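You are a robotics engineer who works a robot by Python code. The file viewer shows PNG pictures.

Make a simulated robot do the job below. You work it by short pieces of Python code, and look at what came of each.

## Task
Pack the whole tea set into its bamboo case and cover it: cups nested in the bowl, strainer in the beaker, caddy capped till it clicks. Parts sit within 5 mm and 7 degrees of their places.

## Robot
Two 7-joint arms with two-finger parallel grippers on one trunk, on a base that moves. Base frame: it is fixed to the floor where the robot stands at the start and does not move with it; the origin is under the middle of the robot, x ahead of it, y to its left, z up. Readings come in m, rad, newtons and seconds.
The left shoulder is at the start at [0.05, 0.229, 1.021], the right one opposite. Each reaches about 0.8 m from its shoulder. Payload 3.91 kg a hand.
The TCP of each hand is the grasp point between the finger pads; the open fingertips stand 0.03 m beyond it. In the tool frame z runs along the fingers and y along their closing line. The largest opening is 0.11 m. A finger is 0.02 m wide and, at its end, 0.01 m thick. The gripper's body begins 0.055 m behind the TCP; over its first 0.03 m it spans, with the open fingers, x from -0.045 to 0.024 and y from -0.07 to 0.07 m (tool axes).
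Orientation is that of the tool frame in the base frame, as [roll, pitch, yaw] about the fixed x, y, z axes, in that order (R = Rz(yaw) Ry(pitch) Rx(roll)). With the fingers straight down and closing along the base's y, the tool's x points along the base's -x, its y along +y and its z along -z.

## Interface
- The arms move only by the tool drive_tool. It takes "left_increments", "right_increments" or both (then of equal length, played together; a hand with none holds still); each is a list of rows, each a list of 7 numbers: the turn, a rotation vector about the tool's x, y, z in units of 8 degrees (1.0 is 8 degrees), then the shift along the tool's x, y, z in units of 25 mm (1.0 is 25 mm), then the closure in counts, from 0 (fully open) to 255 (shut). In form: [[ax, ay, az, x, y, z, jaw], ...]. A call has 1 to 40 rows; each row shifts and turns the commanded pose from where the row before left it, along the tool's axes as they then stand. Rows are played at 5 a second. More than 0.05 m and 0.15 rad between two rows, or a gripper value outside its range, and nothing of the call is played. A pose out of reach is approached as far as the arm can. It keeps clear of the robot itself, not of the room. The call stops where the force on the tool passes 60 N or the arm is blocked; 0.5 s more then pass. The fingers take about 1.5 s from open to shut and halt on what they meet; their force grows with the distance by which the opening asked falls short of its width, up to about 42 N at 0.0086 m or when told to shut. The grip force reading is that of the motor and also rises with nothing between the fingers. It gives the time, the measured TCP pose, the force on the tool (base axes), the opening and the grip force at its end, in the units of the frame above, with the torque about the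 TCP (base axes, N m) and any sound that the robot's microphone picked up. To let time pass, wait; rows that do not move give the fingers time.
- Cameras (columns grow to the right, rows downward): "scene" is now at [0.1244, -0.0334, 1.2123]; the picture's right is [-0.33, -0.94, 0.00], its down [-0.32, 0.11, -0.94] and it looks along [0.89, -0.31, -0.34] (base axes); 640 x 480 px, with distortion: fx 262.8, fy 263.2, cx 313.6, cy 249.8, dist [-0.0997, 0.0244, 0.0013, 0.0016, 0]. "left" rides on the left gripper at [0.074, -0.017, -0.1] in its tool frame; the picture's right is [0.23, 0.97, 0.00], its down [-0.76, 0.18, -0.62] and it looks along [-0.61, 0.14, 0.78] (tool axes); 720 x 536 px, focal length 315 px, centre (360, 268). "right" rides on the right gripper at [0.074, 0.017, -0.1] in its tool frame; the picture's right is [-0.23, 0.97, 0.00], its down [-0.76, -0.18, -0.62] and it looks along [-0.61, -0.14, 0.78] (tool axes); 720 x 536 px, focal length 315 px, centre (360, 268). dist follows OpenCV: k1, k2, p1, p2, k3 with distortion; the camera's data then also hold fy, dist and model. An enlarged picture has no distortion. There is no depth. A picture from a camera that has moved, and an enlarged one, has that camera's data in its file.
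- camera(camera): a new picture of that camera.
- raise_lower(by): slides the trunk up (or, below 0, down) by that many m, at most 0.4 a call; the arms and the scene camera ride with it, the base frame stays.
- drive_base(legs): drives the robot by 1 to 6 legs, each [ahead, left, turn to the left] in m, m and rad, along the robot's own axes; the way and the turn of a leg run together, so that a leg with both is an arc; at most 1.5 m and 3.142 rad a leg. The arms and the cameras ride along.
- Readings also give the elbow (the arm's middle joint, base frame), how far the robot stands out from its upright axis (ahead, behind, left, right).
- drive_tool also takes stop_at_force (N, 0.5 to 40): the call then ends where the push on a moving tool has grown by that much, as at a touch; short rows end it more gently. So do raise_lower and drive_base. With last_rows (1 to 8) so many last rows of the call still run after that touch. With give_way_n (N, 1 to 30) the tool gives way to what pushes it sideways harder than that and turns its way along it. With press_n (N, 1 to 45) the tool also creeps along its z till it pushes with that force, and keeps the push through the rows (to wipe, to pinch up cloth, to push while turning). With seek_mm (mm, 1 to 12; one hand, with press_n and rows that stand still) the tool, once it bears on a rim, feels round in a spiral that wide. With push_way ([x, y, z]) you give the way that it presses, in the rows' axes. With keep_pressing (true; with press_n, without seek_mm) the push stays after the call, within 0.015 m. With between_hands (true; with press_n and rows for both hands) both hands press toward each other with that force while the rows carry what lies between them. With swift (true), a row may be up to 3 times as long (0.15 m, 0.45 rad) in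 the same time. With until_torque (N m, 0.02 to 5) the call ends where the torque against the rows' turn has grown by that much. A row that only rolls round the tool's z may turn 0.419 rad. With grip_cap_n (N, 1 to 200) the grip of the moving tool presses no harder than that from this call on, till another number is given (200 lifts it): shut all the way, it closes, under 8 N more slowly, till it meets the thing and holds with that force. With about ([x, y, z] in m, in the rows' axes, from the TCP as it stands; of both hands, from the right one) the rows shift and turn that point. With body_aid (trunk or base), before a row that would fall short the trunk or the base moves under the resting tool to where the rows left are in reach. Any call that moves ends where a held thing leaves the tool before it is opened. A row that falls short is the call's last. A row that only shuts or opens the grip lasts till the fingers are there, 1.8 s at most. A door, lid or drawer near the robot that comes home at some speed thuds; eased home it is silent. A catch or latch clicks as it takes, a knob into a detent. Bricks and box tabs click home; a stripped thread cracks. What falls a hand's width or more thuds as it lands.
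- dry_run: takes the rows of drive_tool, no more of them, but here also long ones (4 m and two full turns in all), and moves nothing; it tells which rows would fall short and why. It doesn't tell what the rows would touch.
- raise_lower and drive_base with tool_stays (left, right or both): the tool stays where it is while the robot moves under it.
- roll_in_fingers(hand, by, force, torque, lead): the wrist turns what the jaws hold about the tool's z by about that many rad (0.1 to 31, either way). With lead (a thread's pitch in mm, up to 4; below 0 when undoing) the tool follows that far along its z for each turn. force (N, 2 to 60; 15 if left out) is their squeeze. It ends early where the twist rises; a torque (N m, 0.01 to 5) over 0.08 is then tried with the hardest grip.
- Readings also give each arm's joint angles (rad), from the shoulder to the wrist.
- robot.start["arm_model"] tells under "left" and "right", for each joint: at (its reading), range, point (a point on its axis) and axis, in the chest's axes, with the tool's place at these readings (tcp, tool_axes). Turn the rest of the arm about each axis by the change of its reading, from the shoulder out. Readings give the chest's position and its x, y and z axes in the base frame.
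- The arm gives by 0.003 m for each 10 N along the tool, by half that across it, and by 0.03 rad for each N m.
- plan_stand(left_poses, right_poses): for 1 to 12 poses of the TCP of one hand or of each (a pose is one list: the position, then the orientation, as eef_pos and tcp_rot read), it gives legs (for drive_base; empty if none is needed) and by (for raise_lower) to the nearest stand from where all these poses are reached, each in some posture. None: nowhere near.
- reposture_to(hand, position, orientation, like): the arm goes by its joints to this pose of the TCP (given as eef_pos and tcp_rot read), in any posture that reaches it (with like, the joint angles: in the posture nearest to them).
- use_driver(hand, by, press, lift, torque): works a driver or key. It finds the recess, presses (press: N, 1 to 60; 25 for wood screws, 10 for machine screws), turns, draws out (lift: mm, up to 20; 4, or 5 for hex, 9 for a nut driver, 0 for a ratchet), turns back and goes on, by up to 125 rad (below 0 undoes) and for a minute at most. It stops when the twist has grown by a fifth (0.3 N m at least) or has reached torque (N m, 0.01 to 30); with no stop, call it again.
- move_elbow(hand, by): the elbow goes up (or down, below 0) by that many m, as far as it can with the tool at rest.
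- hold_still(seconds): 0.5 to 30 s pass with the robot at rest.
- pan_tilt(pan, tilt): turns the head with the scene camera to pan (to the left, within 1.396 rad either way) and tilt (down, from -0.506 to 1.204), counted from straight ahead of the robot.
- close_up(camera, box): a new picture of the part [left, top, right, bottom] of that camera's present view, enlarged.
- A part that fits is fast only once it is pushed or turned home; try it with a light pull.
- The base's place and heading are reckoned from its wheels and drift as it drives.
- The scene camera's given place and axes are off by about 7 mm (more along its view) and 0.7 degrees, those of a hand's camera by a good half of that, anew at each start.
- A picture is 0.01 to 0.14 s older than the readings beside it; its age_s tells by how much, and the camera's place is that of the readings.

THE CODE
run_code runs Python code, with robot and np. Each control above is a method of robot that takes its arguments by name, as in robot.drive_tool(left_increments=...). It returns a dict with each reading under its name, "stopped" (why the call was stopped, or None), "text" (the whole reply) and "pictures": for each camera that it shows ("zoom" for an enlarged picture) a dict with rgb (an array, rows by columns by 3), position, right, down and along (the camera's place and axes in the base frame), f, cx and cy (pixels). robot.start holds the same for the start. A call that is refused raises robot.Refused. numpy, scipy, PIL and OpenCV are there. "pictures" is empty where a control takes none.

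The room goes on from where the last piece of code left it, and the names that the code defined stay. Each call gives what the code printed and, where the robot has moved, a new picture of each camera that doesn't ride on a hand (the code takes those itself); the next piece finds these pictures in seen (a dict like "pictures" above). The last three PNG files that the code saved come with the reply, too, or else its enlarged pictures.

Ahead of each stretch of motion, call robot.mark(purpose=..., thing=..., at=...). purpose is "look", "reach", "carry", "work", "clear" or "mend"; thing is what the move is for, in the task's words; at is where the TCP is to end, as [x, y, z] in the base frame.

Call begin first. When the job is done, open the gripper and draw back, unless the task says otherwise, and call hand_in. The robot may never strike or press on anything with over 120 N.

Request:
begin()

```text
The code runs in /workdir/runs/start0.
time_s: 0.0
left_eef_pos: [0.2945, 0.3319, 1.0224]
left_tcp_rot: [-3.141, -0.001, 3.14]
left_contact_force: [-0.2, 0.1, -0.5]
left_ft_torque: [-0.03, 0.04, -0.02]
left_gripper_width: 0.1101
left_grasp_force: 0.0
left_joint angles: [0.017, 1.941, 0.51, 2.145, -0.963, 1.77, -2.41]
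left_elbow: [0.0652, 0.5145, 1.1428]
right_eef_pos: [0.2895, -0.2994, 1.103]
right_tcp_rot: [3.141, 0.001, 3.14]
right_contact_force: [0.4, -0.3, 0.0]
right_ft_torque: [0.0, 0.02, 0.02]
right_gripper_width: 0.11
right_grasp_force: 0.0
right_joint angles: [-0.016, 2.152, 0.686, 1.976, -0.749, 1.833, -2.405]
right_elbow: [0.0669, -0.4823, 1.2001]
trunk travel left (down, up): [-0.241, 0.262]
robot x, y, heading: [-0.0013, 0.0019, -0.006]
stands out: [0.342, 0.295, 0.587, 0.555]
chest position: [0.001, -0.0009, 1.0213]
chest axes: [[1.0, 0.0, 0.0], [0.0, 1.0, 0.0], [0.0, 0.0, 1.0]]
head pan, tilt: [-0.337, 0.342]
at 0 s; pictures: scene
```

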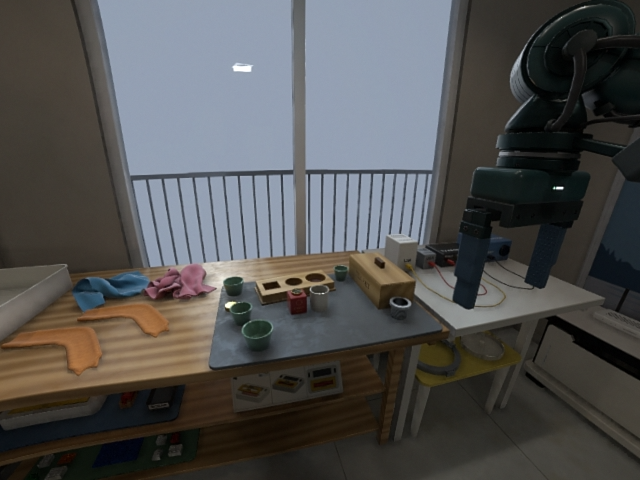

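```python
print(robot.start.keys())
print(robot.start['text'])
print({k:v for k,v in robot.start['pictures']['scene'].items() if k!='rgb'})
from PIL import Image
r=robot.close_up(camera='scene',box=[200,230,440,380])
print({k:v for k,v in r['pictures']['zoom'].items() if k!='rgb'}, r['pictures']['zoom']['rgb'].shape)
r=robot.close_up(camera='scene',box=[220,345,355,420])
r=robot.close_up(camera='scene',box=[210,262,345,360])
print(robot.start['arm_model'])
```

```text
dict_keys(['stopped', 'text', 'time_s', 'left_eef_pos', 'left_tcp_rot', 'left_contact_force', 'left_ft_torque', 'left_gripper_width', 'left_grasp_force', 'left_joint angles', 'left_elbow', 'right_eef_pos', 'right_tcp_rot', 'right_contact_force', 'right_ft_torque', 'right_gripper_width', 'right_grasp_force', 'right_joint angles', 'right_elbow', 'trunk travel left (down, up)', 'robot x, y, heading', 'stands out', 'chest position', 'chest axes', 'head pan, tilt', 'pictures', 'arm_model'])
time_s: 0.0
left_eef_pos: [0.2945, 0.3319, 1.0224]
left_tcp_rot: [-3.141, -0.001, 3.14]
left_contact_force: [-0.2, 0.1, -0.5]
left_ft_torque: [-0.03, 0.04, -0.02]
left_gripper_width: 0.1101
left_grasp_force: 0.0
left_joint angles: [0.017, 1.941, 0.51, 2.145, -0.963, 1.77, -2.41]
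left_elbow: [0.0652, 0.5145, 1.1428]
right_eef_pos: [0.2895, -0.2994, 1.103]
right_tcp_rot: [3.141, 0.001, 3.14]
right_contact_force: [0.4, -0.3, 0.0]
right_ft_torque: [0.0, 0.02, 0.02]
right_gripper_width: 0.11
right_grasp_force: 0.0
right_joint angles: [-0.016, 2.152, 0.686, 1.976, -0.749, 1.833, -2.405]
right_elbow: [0.0669, -0.4823, 1.2001]
trunk travel left (down, up): [-0.241, 0.262]
robot x, y, heading: [-0.0013, 0.0019, -0.006]
stands out: [0.342, 0.295, 0.587, 0.555]
chest position: [0.001, -0.0009, 1.0213]
chest axes: [[1.0, 0.0, 0.0], [0.0, 1.0, 0.0], [0.0, 0.0, 1.0]]
head pan, tilt: [-0.337, 0.342]
{'position': array([ 0.1244, -0.0334,  1.2123]), 'right': array([-0.3311, -0.9436,  0.    ]), 'down': array([-0.3171,  0.1113, -0.9418]), 'along': array([ 0.8887, -0.3119, -0.3361]), 'f': 262.8, 'cx': 313.6, 'cy': 249.8, 'fy': 263.2, 'dist': array([-0.0997,  0.0244,  0.0013,  0.0016,  0.    ]), 'model': 'radial', 'age_s': 0.112}
{'position': array([ 0.1244, -0.0334,  1.2123]), 'right': array([-0.3311, -0.9436,  0.    ]), 'down': array([-0.3171,  0.1113, -0.9418]), 'along': array([ 0.8887, -0.3119, -0.3361]), 'f': 671.5, 'cx': 303.3, 'cy': 92.8, 'age_s': 0.112} (480, 640, 3)
{'left': {'at': [0.01745, 1.9415, 0.50981, 2.14484, -0.9636, 1.76994, -2.41013], 'range': [[-1.15192, 2.96706], [-0.40143, 2.56563], [-2.56563, 2.56563], [0.03491, 2.51327], [-2.86234, 2.86234], [-2.00713, 2.00713], [-3.00197, 3.00197]], 'point': [[0.05, 0.1646, 0.0], [0.05, 0.229, 0.0], [0.0494, 0.3157, 0.0337], [0.0653, 0.5144, 0.1217], [0.1447, 0.4653, 0.1519], [0.2935, 0.3318, 0.1923], [0.2935, 0.3318, 0.1373]], 'axis': [[0.0, -1.0, 0.0], [0.9998, 0.0, 0.0174], [0.0063, -0.9321, -0.3622], [0.502, 0.3162, -0.805], [-0.7297, 0.6545, -0.1979], [0.6677, 0.7444, 0.0], [-0.0001, 0.0001, 1.0]], 'slides':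 [False, False, False, False, False, False, False], 'tcp': [0.2935, 0.3318, 0.0023], 'tool_axes': [[-1.0, -0.0003, -0.0001], [-0.0003, 1.0, -0.0001], [0.0001, -0.0001, -1.0]]}, 'right': {'at': [-0.01606, 2.15182, 0.68504, 1.97536, -0.74875, 1.83207, -2.40419], 'range': [[-1.15192, 2.96706], [-0.40143, 2.56563], [-2.56563, 2.56563], [0.03491, 2.51327], [-2.86234, 2.86234], [-2.00713, 2.00713], [-3.00197, 3.00197]], 'point': [[0.05, -0.1646, 0.0], [0.05, -0.229, 0.0], [0.0508, -0.3067, 0.051], [0.0684, -0.4812, 0.1805], [0.1434, -0.4316, 0.2195], [0.2895, -0.2993, 0.2722], [0.2896, -0.2993, 0.2172]], 'axis': [[0.0, -1.0, 0.0], [-0.9999, 0.0, 0.016], [0.0088, -0.8359, 0.5488], [-0.6223, 0.425, 0.6573], [0.7161, 0.6483, 0.2587], [-0.6711, 0.7414, -0.0003], [0.0005, 0.0, -1.0]], 'slides': [False, False, False, False, False, False, False], 'tcp': [0.2896, -0.2993, 0.0822], 'tool_axes': [[-1.0, 0.0017, -0.0005], [0.0017, 1.0, 0.0], [0.0005, 0.0, -1.0]]}}
at 0 s; pictures: 002_zoom.png, 003_zoom.png, 004_zoom.png
```

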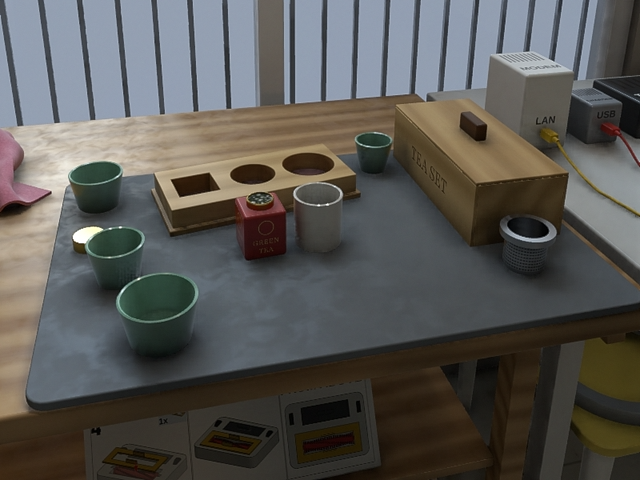

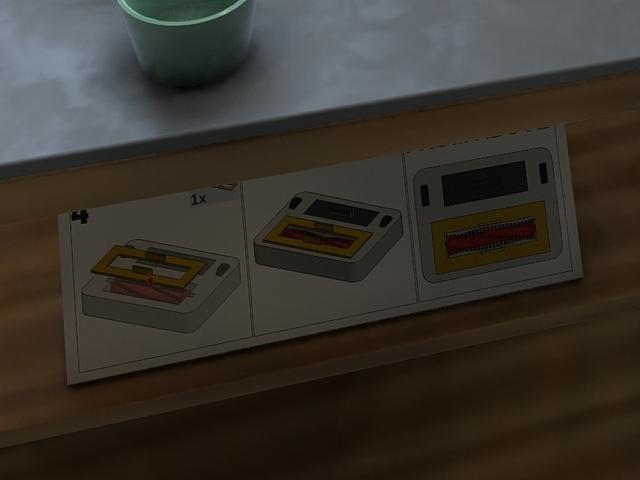

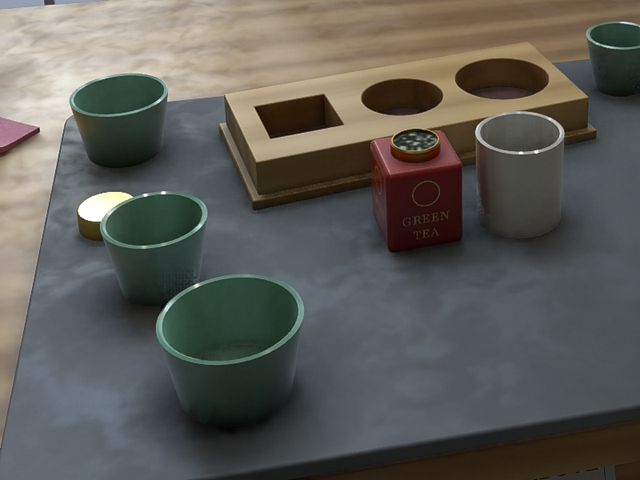

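```python
import pickle, cv2
P={}
def keep(name,r,key):
    P[name]=r['pictures'][key]; return P[name]
def save(name,fn=None):
    Image.fromarray(P[name]['rgb']).save(fn or name+'.png')
keep('s0',robot.camera(camera='scene'),'scene')
keep('l0',robot.camera(camera='left'),'left'); keep('r0',robot.camera(camera='right'),'right')
for n,b in dict(z0a=[212,262,302,330],z0b=[220,295,300,355],z0c=[250,260,350,335],z0d=[330,240,430,325]).items():
    keep(n,robot.close_up(camera='scene',box=b),'zoom')
save('l0');save('r0');save('z0d')
for n in P: print(n,{k:v for k,v in P[n].items() if k!='rgb'})
```

```text
s0 {'position': array([ 0.1244, -0.0334,  1.2123]), 'right': array([-0.3311, -0.9436,  0.    ]), 'down': array([-0.3171,  0.1113, -0.9418]), 'along': array([ 0.8887, -0.3119, -0.3361]), 'f': 262.8, 'cx': 313.6, 'cy': 249.8, 'fy': 263.2, 'dist': array([-0.0997,  0.0244,  0.0013,  0.0016,  0.    ]), 'model': 'radial', 'age_s': 0.112}
l0 {'position': array([0.2211, 0.3143, 1.1227]), 'right': array([-2.278e-01,  9.737e-01,  7.000e-04]), 'down': array([0.7618, 0.1778, 0.6229]), 'along': array([ 0.6064,  0.1424, -0.7823]), 'f': 315.3, 'cx': 360.0, 'cy': 268.0, 'age_s': 0.125}
r0 {'position': array([ 0.2158, -0.2818,  1.2022]), 'right': array([ 2.282e-01,  9.736e-01, -5.000e-04]), 'down': array([ 0.76  , -0.1779,  0.6251]), 'along': array([ 0.6085, -0.143 , -0.7805]), 'f': 315.3, 'cx': 360.0, 'cy': 268.0, 'age_s': 0.123}
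z0a {'position': array([ 0.1244, -0.0334,  1.2123]), 'right': array([-0.3311, -0.9436,  0.    ]), 'down': array([-0.3171,  0.1113, -0.9418]), 'along': array([ 0.8887, -0.3119, -0.3361]), 'f': 1807.0, 'cx': 718.1, 'cy': -84.1, 'age_s': 0.112}
z0b {'position': array([ 0.1244, -0.0334,  1.2123]), 'right': array([-0.3311, -0.9436,  0.    ]), 'down': array([-0.3171,  0.1113, -0.9418]), 'along': array([ 0.8887, -0.3119, -0.3361]), 'f': 2013.0, 'cx': 741.3, 'cy': -347.0, 'age_s': 0.112}
z0c {'position': array([ 0.1244, -0.0334,  1.2123]), 'right': array([-0.3311, -0.9436,  0.    ]), 'down': array([-0.3171,  0.1113, -0.9418]), 'along': array([ 0.8887, -0.3119, -0.3361]), 'f': 1653.5, 'cx': 408.0, 'cy': -63.9, 'age_s': 0.112}
z0d {'position': array([ 0.1244, -0.0334,  1.2123]), 'right': array([-0.3311, -0.9436,  0.    ]), 'down': array([-0.3171,  0.1113, -0.9418]), 'along': array([ 0.8887, -0.3119, -0.3361]), 'f': 1451.5, 'cx': -54.7, 'cy': 55.4, 'age_s': 0.112}
at 0 s; pictures: l0.png, r0.png, z0d.png
```

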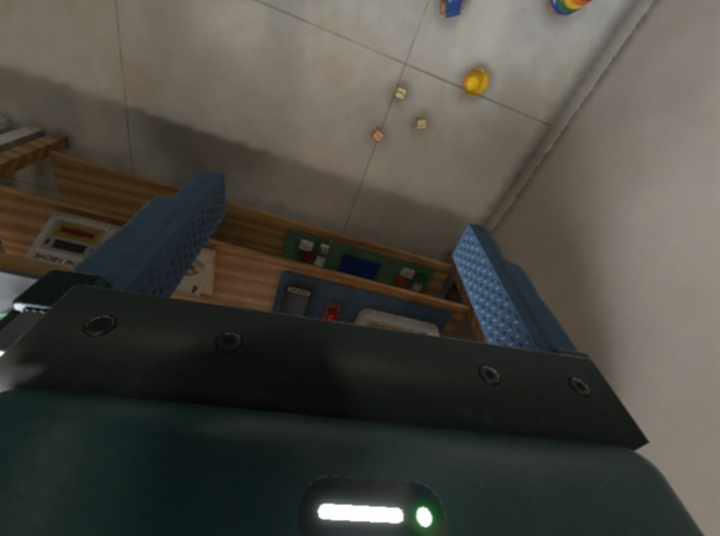

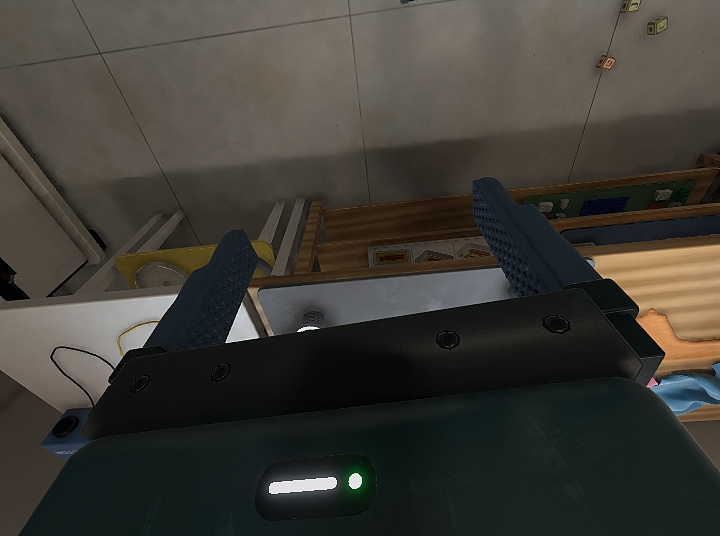

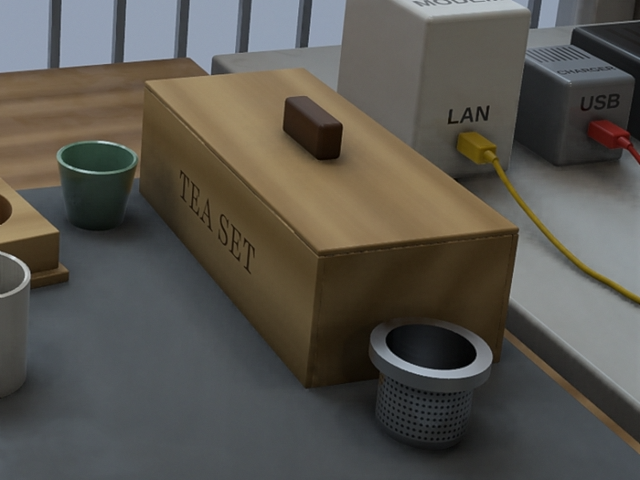

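```python
def ray(c,u,v):
    c=P[c] if isinstance(c,str) else c
    if 'dist' in c:
        K=np.array([[c['f'],0,c['cx']],[0,c.get('fy',c['f']),c['cy']],[0,0,1]])
        x,y=cv2.undistortPointsIter(np.array([[[u,v]]],float),K,np.array(c['dist']),None,None,(3,100,1e-9))[0,0]
    else: x,y=(u-c['cx'])/c['f'],(v-c['cy'])/c['f']
    d=c['along']+x*c['right']+y*c['down']; return np.array(c['position']),d/np.linalg.norm(d)
def onz(c,u,v,z):
    o,d=ray(c,u,v); return o+d*(z-o[2])/d[2]
def tri(*obs):
    A=np.zeros((3,3));b=np.zeros(3);R=[]
    for o_ in obs:
        o,d=ray(*o_);M=np.eye(3)-np.outer(d,d);A+=M;b+=M@o;R.append((o,M))
    p=np.linalg.solve(A,b);return p,[round(float(np.linalg.norm(M@(p-o))),4) for o,M in R]
def proj(c,p):
    c=P[c] if isinstance(c,str) else c
    q=np.atleast_2d(p)-c['position'];z=q@c['along'];x=q@c['right']/z;y=q@c['down']/z
    if 'dist' in c:
        k1,k2,p1,p2,k3=c['dist'];r2=x*x+y*y;s=1+k1*r2+k2*r2**2
        x,y=x*s+2*p1*x*y+p2*(r2+2*x*x),y*s+p1*(r2+2*y*y)+2*p2*x*y
    return np.stack([c['cx']+c['f']*x,c['cy']+c.get('fy',c['f'])*y],-1)
np.set_printoptions(precision=4,suppress=True,linewidth=150)
keep('r0z',robot.close_up(camera='right',box=[235,265,355,355]),'zoom')
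keep('z0e',robot.close_up(camera='scene',box=[380,285,460,345]),'zoom')
print(tri(('s0',443,329),('r0',258,290)))
```

```text
(array([ 0.5489, -0.5485,  0.7845]), [0.0001, 0.0001])
at 0 s; pictures: 012_zoom.png, 013_zoom.png
```

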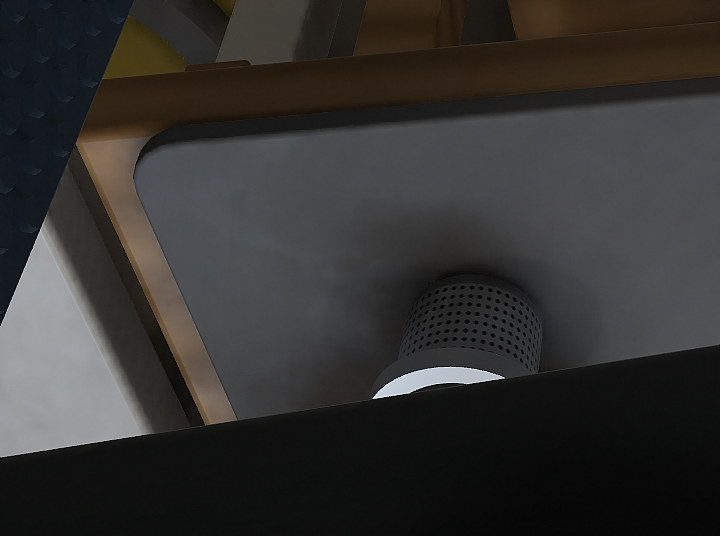

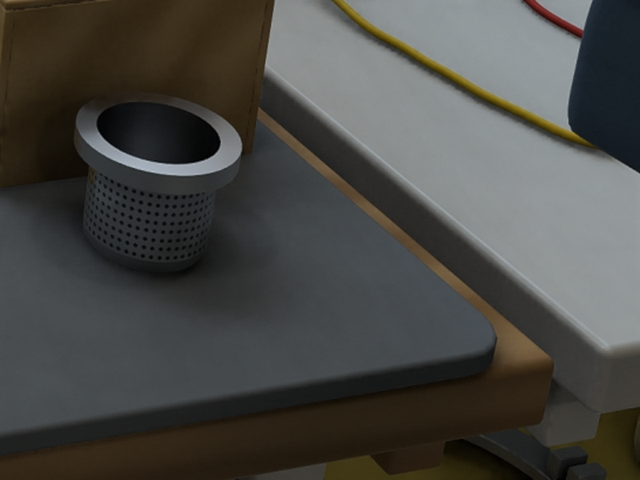

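```python
print(tri(('z0e',553,361),('r0z',76,143)))
print(tri(('z0e',491,341),('r0z',146,153)))
for Z in [0.78]:
  for n,uv in dict(matNL=(210,365),matNR=(443,329),matFL=(222,287),bowl=(257,344),cupM=(241,320),cupL=(233,292),cupS=(341,277),cap=(231,308),caddy=(297,311),beaker=(319,307),strainer=(398,315),trayNL=(262,305),trayNR=(336,290),coverNL=(379,310),coverFL=(349,275),benchL=(0,401)).items():
    print(n,onz('s0',*uv,Z))
```

```text
(array([ 0.5479, -0.5725,  0.775 ]), [0.0016, 0.0016])
(array([ 0.5494, -0.5457,  0.787 ]), [0.0004, 0.0004])
matNL [0.6238 0.037  0.78  ]
matNR [ 0.5532 -0.5539  0.78  ]
matFL [1.0059 0.0016 0.78  ]
bowl [ 0.6632 -0.0744  0.78  ]
cupM [ 0.7798 -0.0458  0.78  ]
cupL [ 0.9558 -0.0339  0.78  ]
cupS [ 0.9434 -0.4311  0.78  ]
cap [ 0.8536 -0.022   0.78  ]
caddy [ 0.7739 -0.209   0.78  ]
beaker [ 0.7732 -0.2785  0.78  ]
strainer [ 0.6538 -0.4797  0.78  ]
trayNL [ 0.8411 -0.1153  0.78  ]
trayNR [ 0.8552 -0.3714  0.78  ]
coverNL [ 0.6964 -0.442   0.78  ]
coverFL [ 0.9492 -0.4679  0.78  ]
benchL [0.6452 0.437  0.78  ]
at 0 s; pictures: none, as the robot has not moved
```

```python
save('z0a');save('z0b');save('z0c')
```

```text
at 0 s; pictures: z0a.png, z0b.png, z0c.png
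```

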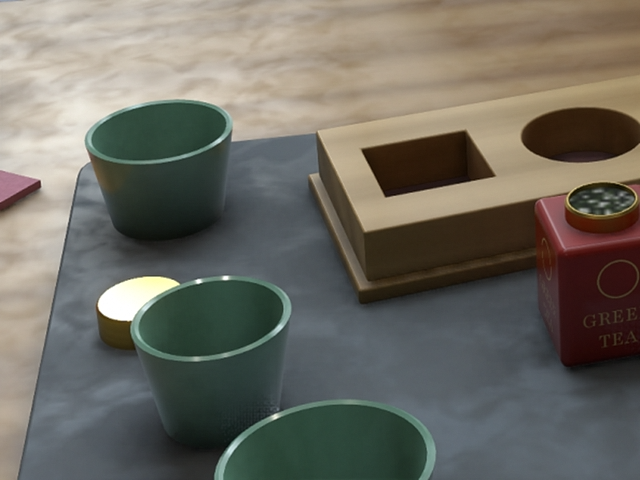

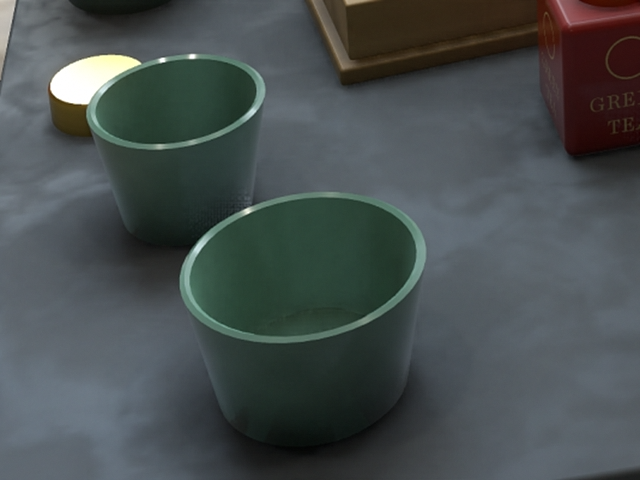

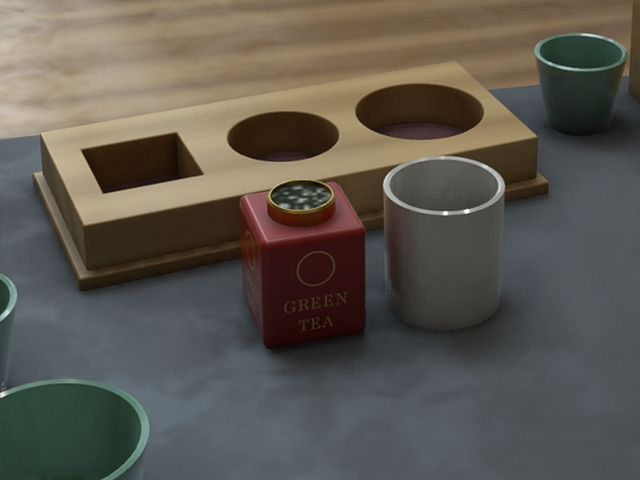

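```python
from scipy.optimize import least_squares
from scipy.spatial.transform import Rotation as Rot
def circ_res(c,pts,x,y,z,r):
    return [np.hypot(*(onz(c,u,v,z)[:2]-[x,y]))-r for u,v in pts]
def fitcup(c,top,bot,Z=0.78):
    p0=onz(c,*np.mean(top,0),Z+.05)
    f=lambda p: circ_res(c,top,p[0],p[1],Z+p[2],p[3])+circ_res(c,bot,p[0],p[1],Z,p[4])
    s=least_squares(f,[p0[0],p0[1],.05,.035,.025]);return s.x,np.abs(s.fun).max()
print('bowl',fitcup('z0b',[(179,282),(426,252),(325,192),(282,343),(220,223),(390,304)],[(222,412),(250,437),(300,447),(360,432),(398,399)]))
print('cupM',fitcup('z0b',[(87,113),(267,88),(195,54),(155,150),(125,71),(235,130)],[(124,226),(140,240),(170,246),(195,243)]))
print('cupL',fitcup('z0a',[(85,141),(233,122),(175,99),(140,165),(115,112),(205,152)],[(111,222),(125,235),(155,240),(195,233),(222,213)]))
print('cupS',fitcup('z0c',[(534,50),(627,53),(578,33),(584,71),(550,38),(615,66)],[(549,120),(560,131),(580,135),(602,131),(613,121)]))
print('beaker',fitcup('z0c',[(383,184),(505,186),(441,156),(447,216),(402,164),(488,207)],[(387,303),(405,322),(445,331),(480,322),(499,302)]))
print('cap',fitcup('z0a',[(97,305),(145,276),(115,284),(175,281),(115,320),(130,322)],[(100,336),(112,347),(132,350)]))
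print('strainer',fitcup('z0e',[(75,122),(242,148),(140,93),(180,177),(200,106),(110,159)],[(85,232),(110,260),(160,273),(195,263),(208,247)]))
def hgt(c,bot,top,Z=0.78):
    p=onz(c,*bot,Z);o,d=ray(c,*top);t=np.dot(p[:2]-o[:2],d[:2])/np.dot(d[:2],d[:2]);return p,o+t*d
print('caddy',hgt('z0c',(266,350),(264,241)),hgt('z0c',(366,332),(366,228)))
print('cover',hgt('z0d',(307,388),(319,251)),hgt('z0d',(139,193),(144,81)))
print('flange',hgt('z0c',(81,291),(80,280)),hgt('z0c',(549,194),(549,183)))
print('tray',hgt('z0c',(87,270),(84,225),0.787))
for uv in [(84,225),(41,132),(456,61),(538,138),(81,149),(177,132),(203,174),(103,193),(227,140),(340,132),(356,113),(484,109)]: print(uv,onz('z0c',*uv,0.814))
for uv in [(319,251),(144,81),(303,68),(519,228)]: print(uv,onz('z0d',*uv,0.865))
```

```text
bowl (array([ 0.6632, -0.0788,  0.0451,  0.0371,  0.029 ]), np.float64(0.0010000437397181192))
cupM (array([ 0.7731, -0.0498,  0.044 ,  0.031 ,  0.0235]), np.float64(0.00023512793814396693))
cupL (array([ 0.9501, -0.0395,  0.0441,  0.0348,  0.0265]), np.float64(0.0008467612281815445))
cupS (array([ 0.9272, -0.4228,  0.0444,  0.027 ,  0.0189]), np.float64(0.0009986501240476058))
beaker (array([ 0.7712, -0.2781,  0.0616,  0.029 ,  0.027 ]), np.float64(0.0006854021108894347))
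cap (array([-1.7143,  3.2694,  0.4323,  3.7801,  4.1563]), np.float64(0.0019897054284978566))
strainer (array([ 0.6501, -0.4787,  0.0457,  0.0297,  0.0223]), np.float64(0.0009508379853729529))
caddy (array([ 0.7577, -0.1869,  0.78  ]), array([ 0.7575, -0.1876,  0.8366])) (array([ 0.7565, -0.2345,  0.78  ]), array([ 0.7564, -0.235 ,  0.8349]))
cover (array([ 0.699 , -0.4419,  0.78  ]), array([ 0.6993, -0.4414,  0.8624])) (array([ 0.9521, -0.4676,  0.78  ]), array([ 0.9523, -0.4673,  0.8638]))
flange (array([ 0.8361, -0.1148,  0.78  ]), array([ 0.8361, -0.1148,  0.7861])) (array([ 0.8503, -0.369 ,  0.78  ]), array([ 0.8504, -0.3689,  0.7867]))
tray (array([ 0.8428, -0.1193,  0.787 ]), array([ 0.8428, -0.1194,  0.8119]))
(84, 225) [ 0.839 -0.119  0.814]
(41, 132) [ 0.947  -0.1128  0.814 ]
(456, 61) [ 0.9608 -0.357   0.814 ]
(538, 138) [ 0.8519 -0.3623  0.814 ]
(81, 149) [ 0.9198 -0.13    0.814 ]
(177, 132) [ 0.9228 -0.1819  0.814 ]
(203, 174) [ 0.8711 -0.1845  0.814 ]
(103, 193) [ 0.8679 -0.1329  0.814 ]
(227, 140) [ 0.9046 -0.205   0.814 ]
(340, 132) [ 0.8938 -0.2646  0.814 ]
(356, 113) [ 0.9132 -0.2799  0.814 ]
(484, 109) [ 0.8946 -0.3483  0.814 ]
(319, 251) [ 0.695  -0.4383  0.865 ]
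(144, 81) [ 0.9493 -0.4658  0.865 ]
(303, 68) [ 0.9358 -0.5816  0.865 ]
(519, 228) [ 0.6825 -0.5539  0.865 ]
at 0 s; pictures: none, as the robot has not moved
```

```python
for uv in [(400,92),(421,123),(377,135),(475,80),(452,10),(570,5),(0,0),(300,0)]: print('L',uv,onz('l0',*uv,0.01))
for uv in [(607,62),(657,26),(630,5),(405,2),(465,1),(0,0),(360,195)]: print('R',uv,onz('r0',*uv,0.01))
AM=robot.start['arm_model']
def fk(h,q,full=False):
    m=AM[h];R=np.eye(3);t=np.zeros(3);pts=[]
    for i in range(7):
        a=np.array(m['axis'][i]);a=a/np.linalg.norm(a);p=np.array(m['point'][i])
        pts.append(R@p+t)
        Ri=Rot.from_rotvec(a*(q[i]-m['at'][i])).as_matrix()
        t=t+R@(p-Ri@p);R=R@Ri
    out=(R@np.array(m['tcp'])+t,R@np.array(m['tool_axes']).T)
    return out+(np.array(pts),) if full else out
for e in [0.035,0.2,0.4,0.6,0.8,1.0]:
    q=np.array(AM['left']['at']);q[3]=e;pts=fk('left',q,True)[2];print(e,np.linalg.norm(pts[5]-pts[1]))
D=[np.pi,0,np.pi]
print(robot.plan_stand(left_poses=[[.663,-.079,.83]+D,[.95,-.04,.83]+D,[.9,-.315,.86]+D],right_poses=[[.927,-.423,.83]+D,[.65,-.479,.83]+D,[.9,-.24,.98]+D])['text'])
robot.close_up(camera='right',box=[340,0,540,100]);
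```

```text
L (400, 92) [0.371  0.4784 0.01  ]
L (421, 123) [0.4418 0.5736 0.01  ]
L (377, 135) [0.5115 0.442  0.01  ]
L (475, 80) [0.2877 0.692  0.01  ]
L (452, 10) [0.1492 0.5564 0.01  ]
L (570, 5) [0.0666 0.8637 0.01  ]
L (0, 0) [ 0.4067 -0.6356  0.01  ]
L (300, 0) [0.223  0.1497 0.01  ]
R (607, 62) [0.5072 0.4559 0.01  ]
R (657, 26) [0.4429 0.5793 0.01  ]
R (630, 5) [0.3714 0.4863 0.01  ]
R (405, 2) [ 0.2157 -0.1487  0.01  ]
R (465, 1) [0.253  0.0202 0.01  ]
R (0, 0) [-0.0552 -1.285   0.01  ]
R (360, 195) [ 0.7731 -0.413   0.01  ]
0.035 0.6106058014699967
0.2 0.6109488522881177
0.4 0.6057963463574776
0.6 0.5945925981419738
0.8 0.577449648935638
1.0 0.554538949183699
legs: [[0.375, -0.225, 0.0]]
by: 0.0
at 0 s; pictures: scene, 015_zoom.png
```

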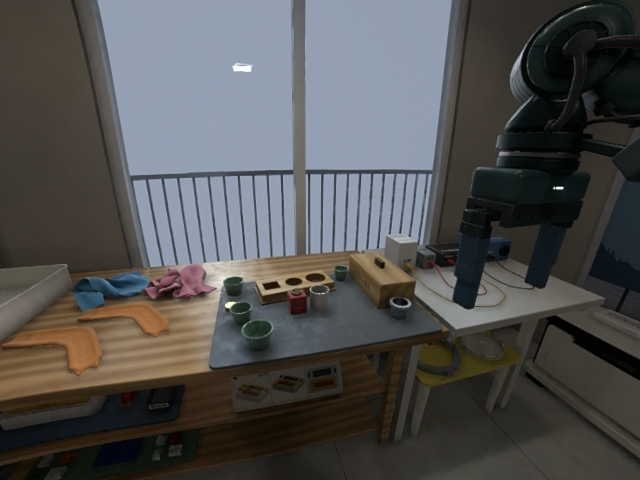

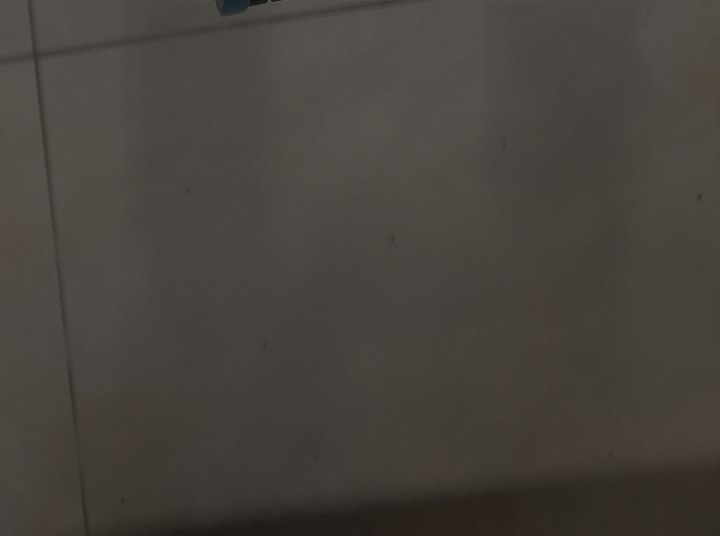

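```python
robot.mark(purpose='look',thing='tea set and the way to the bench',at=[0.2895,-0.2994,1.103])
r=robot.pan_tilt(pan=0.0,tilt=0.85);print(r['text'])
keep('s1',robot.camera(camera='scene'),'scene');print({k:v for k,v in P['s1'].items() if k!='rgb'})
```

```text
time_s: 1.3
left_eef_pos: [0.2945, 0.3319, 1.0224]
left_tcp_rot: [-3.141, -0.001, 3.14]
left_contact_force: [0.6, 0.0, 0.0]
left_ft_torque: [0.0, -0.02, 0.04]
left_gripper_width: 0.1101
left_grasp_force: 0.1
left_joint angles: [0.017, 1.941, 0.51, 2.145, -0.963, 1.77, -2.41]
left_elbow: [0.0652, 0.5145, 1.1428]
right_eef_pos: [0.2895, -0.2994, 1.103]
right_tcp_rot: [3.141, 0.001, 3.14]
right_contact_force: [0.5, 0.0, -0.2]
right_ft_torque: [0.05, -0.03, 0.02]
right_gripper_width: 0.11
right_grasp_force: 0.1
right_joint angles: [-0.016, 2.152, 0.686, 1.976, -0.749, 1.833, -2.405]
right_elbow: [0.0669, -0.4823, 1.2001]
trunk travel left (down, up): [-0.241, 0.262]
robot x, y, heading: [-0.0013, 0.0019, -0.006]
stands out: [0.342, 0.295, 0.587, 0.555]
chest position: [0.001, -0.0009, 1.0213]
chest axes: [[1.0, 0.0, 0.0], [0.0, 1.0, 0.0], [0.0, 0.0, 1.0]]
head pan, tilt: [0.002, 0.848]
{'position': array([0.1129, 0.0001, 1.1646]), 'right': array([ 0.0016, -1.    ,  0.    ]), 'down': array([-0.7504, -0.0012, -0.661 ]), 'along': array([ 0.661 ,  0.0011, -0.7504]), 'f': 262.8, 'cx': 313.6, 'cy': 249.8, 'fy': 263.2, 'dist': array([-0.0997,  0.0244,  0.0013,  0.0016,  0.    ]), 'model': 'radial', 'age_s': 0.113}
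at 1 s; pictures: scene
```

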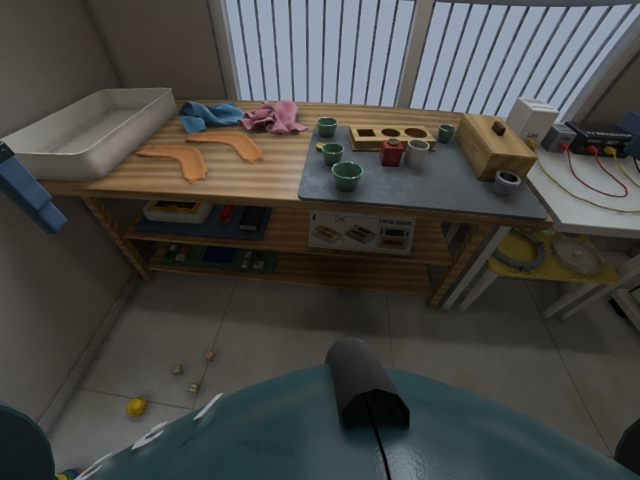

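```python
keep('z1a',robot.close_up(camera='scene',box=[380,200,560,335]),'zoom')
keep('z1b',robot.close_up(camera='scene',box=[70,170,250,305]),'zoom')
keep('r0y',robot.close_up(camera='right',box=[240,170,440,320]),'zoom')
```

```text
at 1 s; pictures: 020_zoom.png, 021_zoom.png, 022_zoom.png
```

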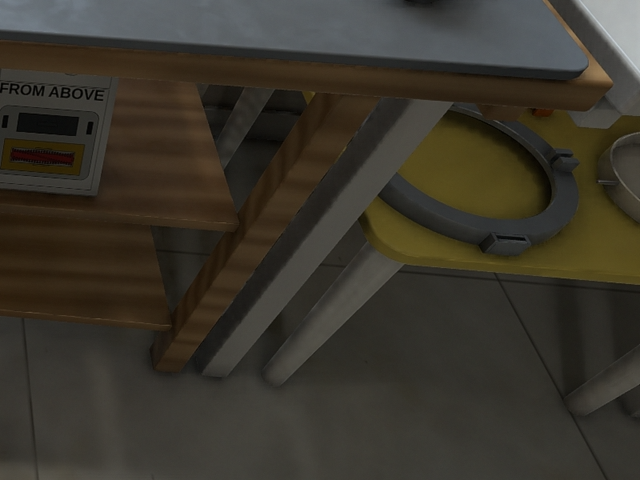

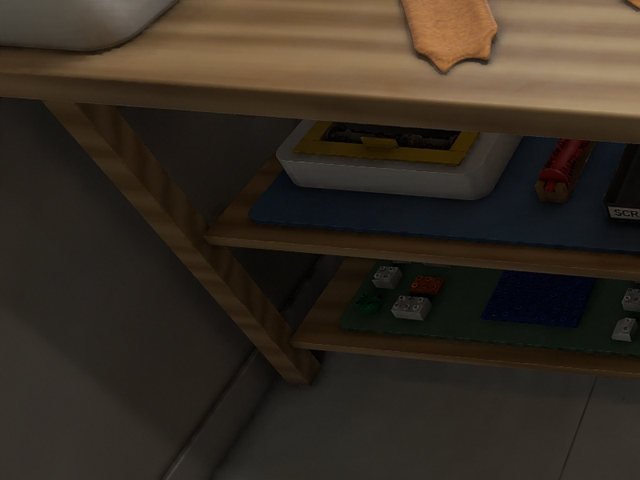

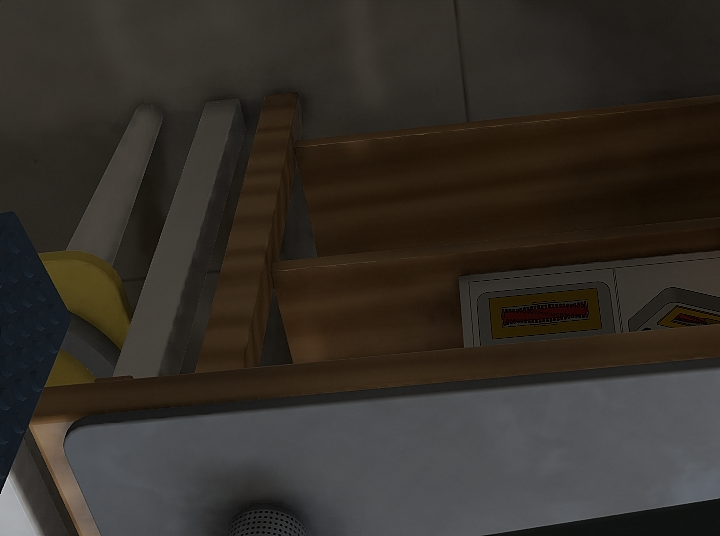

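```python
print(onz('z1a',158,372,0),onz('r0y',297,95,0),tri(('z1a',158,372),('r0y',297,95)))
print(onz('z1b',310,385,0))
print(tri(('z1a',171,326),('r0y',295,147)),tri(('z1a',238,225),('r0y',273,270)))
print(tri(('z1a',613,83),('r0z',76,143),('z0e',553,361)))
print(tri(('z1a',500,120),('r0z',218,62),('z0e',415,472)))
print(onz('s1',50,184,0.775),onz('s1',200,194,0.775),onz('s1',553,222,0.775))
for z in [1.1,1.05,1.0]: print(onz('s1',300,366,z),onz('s1',350,338,z))
```

```text
[ 0.746  -0.5701  0.    ] [ 0.7493 -0.5671  0.    ] (array([ 0.7436, -0.5657,  0.0082]), [0.002, 0.002])
[0.9098 0.9014 0.    ]
(array([ 0.7678, -0.565 ,  0.0947]), [0.0016, 0.0016]) (array([ 0.7596, -0.5592,  0.3451]), [0.001, 0.001])
(array([ 0.5517, -0.5761,  0.7703]), [0.0011, 0.0017, 0.0021])
(array([ 0.5811, -0.5563,  0.7041]), [0.0012, 0.0004, 0.0015])
[0.7089 0.7624 0.775 ] [0.642 0.286 0.775] [ 0.5456 -0.5647  0.775 ]
[0.1329 0.0034 1.1   ] [ 0.1399 -0.0091  1.1   ]
[0.1483 0.006  1.05  ] [ 0.1608 -0.0163  1.05  ]
[0.1638 0.0085 1.    ] [ 0.1816 -0.0234  1.    ]
at 1 s; pictures: none, as the robot has not moved
```

```python
from scipy.spatial.transform import Slerp
S=dict(robot.start)
def Rd(yaw,tilt=0): # fingers down, camera on the near side at yaw 0 (deg)
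    return Rot.from_euler('z',yaw,degrees=True)*Rot.from_euler('y',-tilt,degrees=True)*Rot.from_matrix(np.diag([-1.,1,-1]))
def meas(h,s=None):
    s=s or S;return np.array(s[h+'_eef_pos'],float),Rot.from_euler('xyz',s[h+'_tcp_rot'])
def rounded(pts,rad):
    pts=[np.array(p,float) for p in pts];out=[pts[0]]
    for i in range(1,len(pts)-1):
        a,b,c=pts[i-1:i+2];la,lc=np.linalg.norm(a-b),np.linalg.norm(c-b)
        ra=min(rad,la*(0.9 if i==1 else .5));rc=min(rad,lc*(0.9 if i==len(pts)-2 else .5))
        p0=b+(a-b)*ra/max(la,1e-9);p2=b+(c-b)*rc/max(lc,1e-9)
        for t in np.linspace(0,1,12): out.append((1-t)**2*p0+2*t*(1-t)*b+t*t*p2)
    out.append(pts[-1]);return np.array(out)
def plan(p0,R0,way,R1,j0,j1=None,v=0.03,w=0.11,rad=0.04,n=None,rspan=(0,1),jspan=(0,0.8)):
    j1=j0 if j1 is None else j1
    pl=rounded([p0]+list(way),rad);s=np.r_[0,np.cumsum(np.linalg.norm(np.diff(pl,axis=0),axis=1))];L=s[-1]
    rv=(R0.inv()*R1).as_rotvec();ang=np.linalg.norm(rv)
    n0=n or 2
    while True:
        t=(np.arange(n0)+.5)/n0;sp=np.minimum(1,np.minimum(t,1-t)/0.25+0.08);u=np.cumsum(sp)/sp.sum()
        ps=np.stack([np.interp(u*L,s,pl[:,k]) for k in range(3)],1) if L>1e-9 else np.tile(p0,(n0,1))
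        ur=np.clip((u-rspan[0])/(rspan[1]-rspan[0]),0,1)
        if n or n0>=40 or (np.diff(np.r_[0,u]).max()*L<=v and np.diff(np.r_[0,ur]).max()*ang<=w): break
        n0+=1
    uj=np.clip((u-jspan[0])/(jspan[1]-jspan[0]),0,1)
    rows=[];p,R=np.array(p0),R0
    for k in range(n0):
        Rn=R0*Rot.from_rotvec(rv*ur[k])
        rows.append([float(x) for x in np.r_[np.degrees((R.inv()*Rn).as_rotvec())/8,R.inv().apply(ps[k]-p)/0.025,round(j0+(j1-j0)*uj[k])]])
        p,R=ps[k],Rn
    return rows
def J(wd): return int(round(255*(1-wd/0.11)))
B=np.array([0.3465,-0.2252]);TH=-0.115;UP=0.09
def emu(p): 
    q=Rot.from_euler('z',-TH).apply(np.array(p)-[B[0],B[1],UP]);return q
def test(h,seq):
    p,R=meas(h);rows=[];idx=[]
    for nm,q,yaw in seq:
        q=emu(q);R1=Rd(yaw-np.degrees(TH));rows+=plan(p,R,[q],R1,0,n=2);p,R=q,R1;idx.append((len(rows),nm))
    print(idx);print(robot.dry_run(**{h+'_increments':rows})['text'])
test('left',[('bowl',[.663,-.079,.84],0),('up',[.663,-.079,.93],0),('pk',[.904,-.314,.93],0),('pk',[.904,-.314,.85],0),('cupL',[.95,-.04,.85],10),('cupM',[.773,-.05,.85],0),('cap',[.85,-.02,.812],0),('caddy',[.78,-.21,.84],0),('cpk',[.895,-.157,.85],3)])
test('right',[('cupS',[.927,-.423,.85],-60),('pk',[.904,-.314,.93],-60),('pk',[.904,-.314,.87],-60),('beaker',[.771,-.278,.85],-70),('bpk',[.9,-.235,.86],-70),('str',[.65,-.479,.85],-10),('bpk',[.9,-.235,.88],-10),('cover',[.815,-.51,.9],-6),('up',[.815,-.51,1.0],-6),('over',[.9,-.238,1.0],-87),('down',[.9,-.238,.9],-87)])
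```

```text
[(2, 'bowl'), (4, 'up'), (6, 'pk'), (8, 'pk'), (10, 'cupL'), (12, 'cupM'), (14, 'cap'), (16, 'caddy'), (18, 'cpk')]
left hand would fall short: row 5, 6, 7, 8, 9, 10, 11, 15, 16, 17, 18 (row 5: joint 1, 2 at its end (1 is at the shoulder); short by 0.052 m and 0.0 rad; another posture of the arm reaches the last pose; with body_aid the robot looks for a place from which the rows are in reach)
[(2, 'cupS'), (4, 'pk'), (6, 'pk'), (8, 'beaker'), (10, 'bpk'), (12, 'str'), (14, 'bpk'), (16, 'cover'), (18, 'up'), (20, 'over'), (22, 'down')]
right hand would fall short: row 2, 3, 4, 5, 6, 7, 8, 9, 10, 11, 12, 13, 14, 15, 16, 19, 20, 21, 22 (row 2: joint 1, 2 at its end (1 is at the shoulder); short by 0.143 m and 0.279 rad; another posture of the arm reaches the last pose; with body_aid the robot looks for a place from which the rows are in reach)
at 1 s; pictures: scene
```

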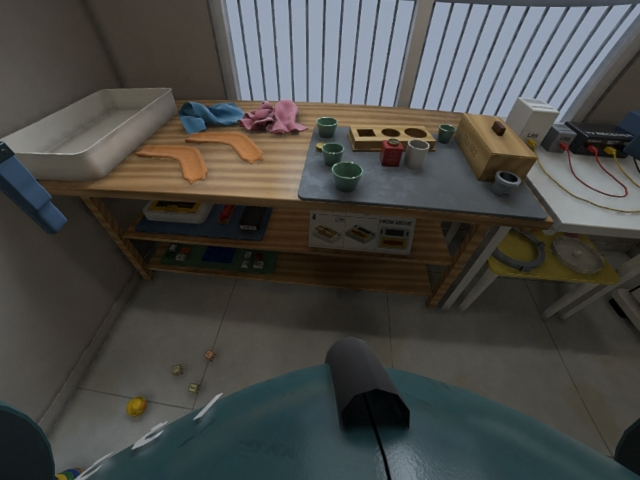

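```python
def ik(h,p,R,q0,ez=None,wq=0.0):
    lo,hi=np.array(AM[h]['range']).T
    def f(q):
        t,M,pts=fk(h,q,True);e=[*(t-p)*10,*(Rot.from_matrix(M).inv()*R).as_rotvec()*3]
        if ez is not None: e.append((pts[3][2]-ez)*0.5)
        return np.r_[e,wq*(q-q0)]
    s=least_squares(f,np.clip(q0,lo+1e-3,hi-1e-3),bounds=(lo,hi));return s.x,np.abs(s.fun[:6]).max(),fk(h,s.x,True)[2][3]
CH=np.array([0,0,1.0213])
rng=np.random.default_rng(0)
def sols(h,p,yaw,ez):
    out=[];lo,hi=np.array(AM[h]['range']).T
    for i in range(14):
        q,e,el=ik(h,emu(p)-CH,Rd(yaw-np.degrees(TH)),rng.uniform(lo,hi),ez)
        if e<5e-3 and abs(el[2]-ez)<.02 and not any(np.abs(q-o[0]).max()<.1 for o in out): out.append((q,el))
    return out
for h,nm,p,yaw in [('left','bowl',[.663,-.079,.92],0),('left','pk',[.904,-.314,.87],0),('right','cupS',[.927,-.423,.92],-20),('right','str',[.65,-.479,.88],-20)]:
    for ez in [-0.1,-0.03,0.03]:
        for q,el in sols(h,p,yaw,ez): print(h,nm,ez,q.round(2),el.round(2))
```

```text
left bowl -0.1 [ 1.02  0.88 -0.99  2.42 -1.7   1.91 -1.61] [ 0.23  0.46 -0.1 ]
left bowl -0.1 [ 1.02  0.88 -0.99  2.42  1.45 -1.91  1.53] [ 0.23  0.46 -0.1 ]
left bowl -0.03 [ 1.39  0.98 -1.39  2.42  1.53 -1.67  1.55] [ 0.24  0.47 -0.03]
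left bowl -0.03 [ 1.39  0.98 -1.39  2.42 -1.61  1.67 -1.59] [ 0.24  0.47 -0.03]
left bowl 0.03 [ 1.75  0.97 -1.77  2.42  1.6  -1.46  1.55] [0.24 0.47 0.03]
left bowl 0.03 [ 1.75  0.97 -1.77  2.42 -1.54  1.46 -1.59] [0.24 0.47 0.03]
left pk -0.1 [ 1.2  -0.15 -0.9   0.82  0.79 -1.78  0.87] [ 0.34  0.17 -0.1 ]
left pk -0.1 [ 1.2  -0.15 -0.9   0.82 -2.35  1.78 -2.28] [ 0.34  0.17 -0.1 ]
left pk -0.03 [ 1.47 -0.05 -1.58  0.82  1.5  -1.5   0.99] [ 0.36  0.19 -0.03]
left pk 0.03 [ 1.7  -0.12 -2.12  0.82  2.07 -1.26  0.94] [0.35 0.18 0.03]
left pk 0.03 [ 1.7  -0.12 -2.12  0.82 -1.07  1.26 -2.2 ] [0.35 0.18 0.03]
right cupS -0.1 [ 1.19  0.11 -0.66  0.97  0.71 -1.96  0.73] [ 0.34 -0.25 -0.1 ]
right cupS -0.1 [ 1.19  0.12 -0.66  0.97 -2.43  1.96 -2.42] [ 0.34 -0.25 -0.1 ]
right cupS -0.03 [ 1.46  0.29 -1.33  0.97 -1.78  1.68 -2.25] [ 0.35 -0.3  -0.03]
right cupS -0.03 [ 1.46  0.29 -1.33  0.97  1.36 -1.68  0.89] [ 0.35 -0.3  -0.03]
right cupS 0.03 [ 1.69  0.28 -1.83  0.97  1.79 -1.45  0.89] [ 0.35 -0.3   0.03]
right cupS 0.03 [ 1.69  0.28 -1.83  0.97 -1.35  1.45 -2.25] [ 0.35 -0.3   0.03]
right str -0.1 [ 0.92  1.01 -1.01  2.31 -1.82  1.78 -1.73] [ 0.2  -0.48 -0.1 ]
right str -0.1 [ 0.93  1.01 -1.01  2.31  1.32 -1.78  1.41] [ 0.2  -0.48 -0.1 ]
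right str -0.03 [ 1.38  1.08 -1.52  2.31 -1.72  1.54 -1.68] [ 0.21 -0.49 -0.03]
right str -0.03 [ 1.38  1.08 -1.52  2.31  1.42 -1.54  1.46] [ 0.21 -0.49 -0.03]
right str 0.03 [ 1.79  1.04 -1.98  2.31 -1.63  1.34 -1.66] [ 0.22 -0.49  0.03]
right str 0.03 [ 1.79  1.04 -1.98  2.31  1.51 -1.33  1.48] [ 0.22 -0.49  0.03]
at 1 s; pictures: none, as the robot has not moved
```

```python
def upd(r):
    for k,v in r.items():
        if k not in('pictures','text'): S[k]=v
    return r
robot.mark(purpose='reach',thing='tea set on the bench',at=[0.677,0.071,1.112])
r=upd(robot.raise_lower(by=UP));print(r['stopped'])
x,y,th=S['robot x, y, heading'];dth=TH-th
d=Rot.from_euler('z',-th-dth/2).apply([B[0]-x,B[1]-y,0])
r=upd(robot.drive_base(legs=[[float(d[0]),float(d[1]),float(dth)]]));print(r['text'])
keep('s2',robot.camera(camera='scene'),'scene');keep('l2',robot.camera(camera='left'),'left');keep('r2',robot.camera(camera='right'),'right');save('l2');save('r2')
```

```text
None
time_s: 5.7
left_eef_pos: [0.6891, 0.0697, 1.1125]
left_tcp_rot: [3.14, 0.001, 3.035]
left_contact_force: [-0.5, 0.1, 0.7]
left_ft_torque: [0.0, -0.02, 0.0]
left_gripper_width: 0.1101
left_grasp_force: 0.0
left_joint angles: [0.019, 1.941, 0.508, 2.145, -0.963, 1.77, -2.41]
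left_elbow: [0.4806, 0.2735, 1.2335]
right_eef_pos: [0.6177, -0.5574, 1.1926]
right_tcp_rot: [3.14, 0.001, 3.035]
right_contact_force: [0.4, -0.5, 0.3]
right_ft_torque: [-0.05, -0.01, -0.02]
right_gripper_width: 0.11
right_grasp_force: 0.2
right_joint angles: [-0.016, 2.154, 0.682, 1.976, -0.749, 1.831, -2.405]
right_elbow: [0.3787, -0.7186, 1.2913]
trunk travel left (down, up): [-0.331, 0.172]
robot x, y, heading: [0.3655, -0.2284, -0.106]
stands out: [0.341, 0.295, 0.587, 0.555]
chest position: [0.3623, -0.2293, 1.1108]
chest axes: [[0.9943, -0.1066, 0.0006], [0.1066, 0.9943, -0.0005], [-0.0006, 0.0005, 1.0]]
head pan, tilt: [0.002, 0.848]
at 6 s; pictures: scene, l2.png, r2.png
```

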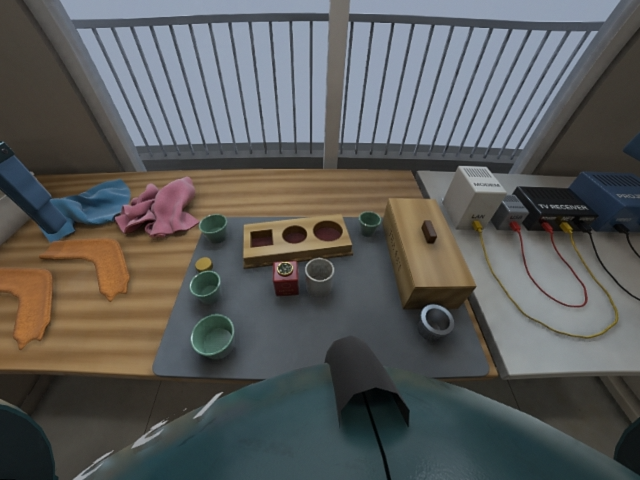

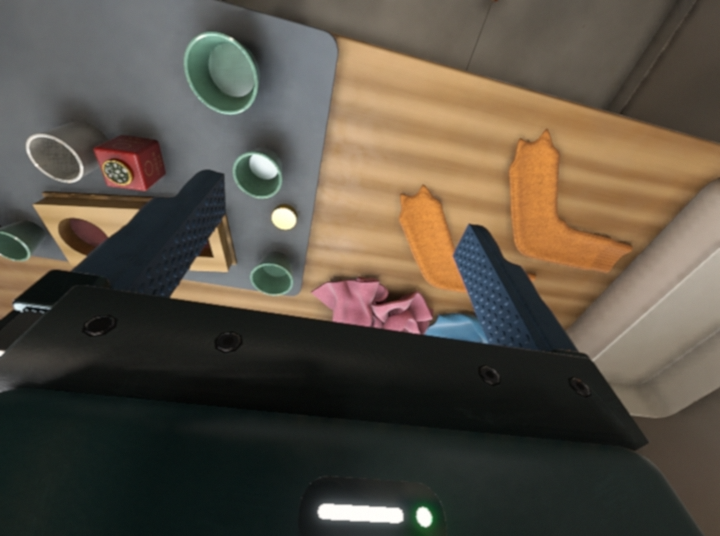

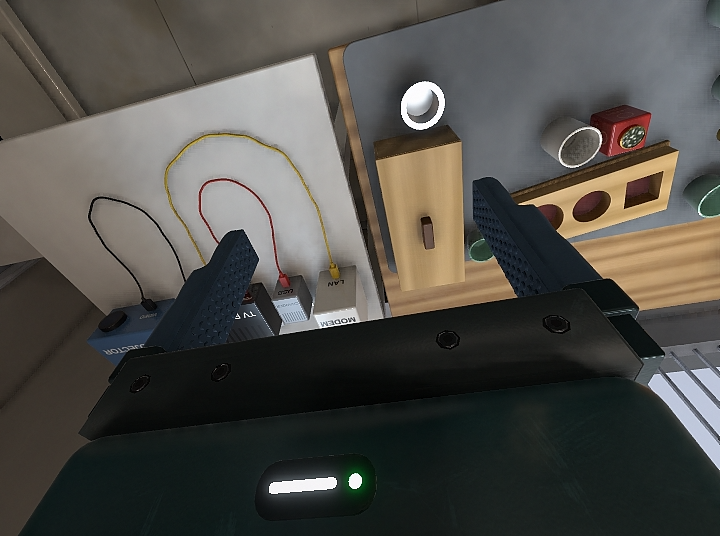

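```python
VIEW={}; VID=[0]
def zoom(name,cam,box):
    c=keep(name,robot.close_up(camera=cam,box=[int(b) for b in box]),'zoom');c['cam']=cam;c['vid']=(cam,VID[0]);return c
zoom('s2tray','scene',[235,205,365,302]);zoom('s2left','scene',[150,208,280,306]);zoom('s2bowl','scene',[160,285,267,365]);zoom('s2cov','scene',[330,190,500,318]);zoom('s2str','scene',[385,275,492,355]);zoom('s2cs','scene',[345,190,452,270])
zoom('l2a','left',[140,20,300,140]);zoom('l2b','left',[160,140,380,304]);zoom('l2c','left',[0,110,240,289])
zoom('r2a','right',[500,95,700,244]);zoom('r2b','right',[310,120,550,299]);zoom('r2c','right',[360,65,480,155])
save('s2tray');save('l2c');save('r2a')
```

```text
at 6 s; pictures: s2tray.png, l2c.png, r2a.png
```

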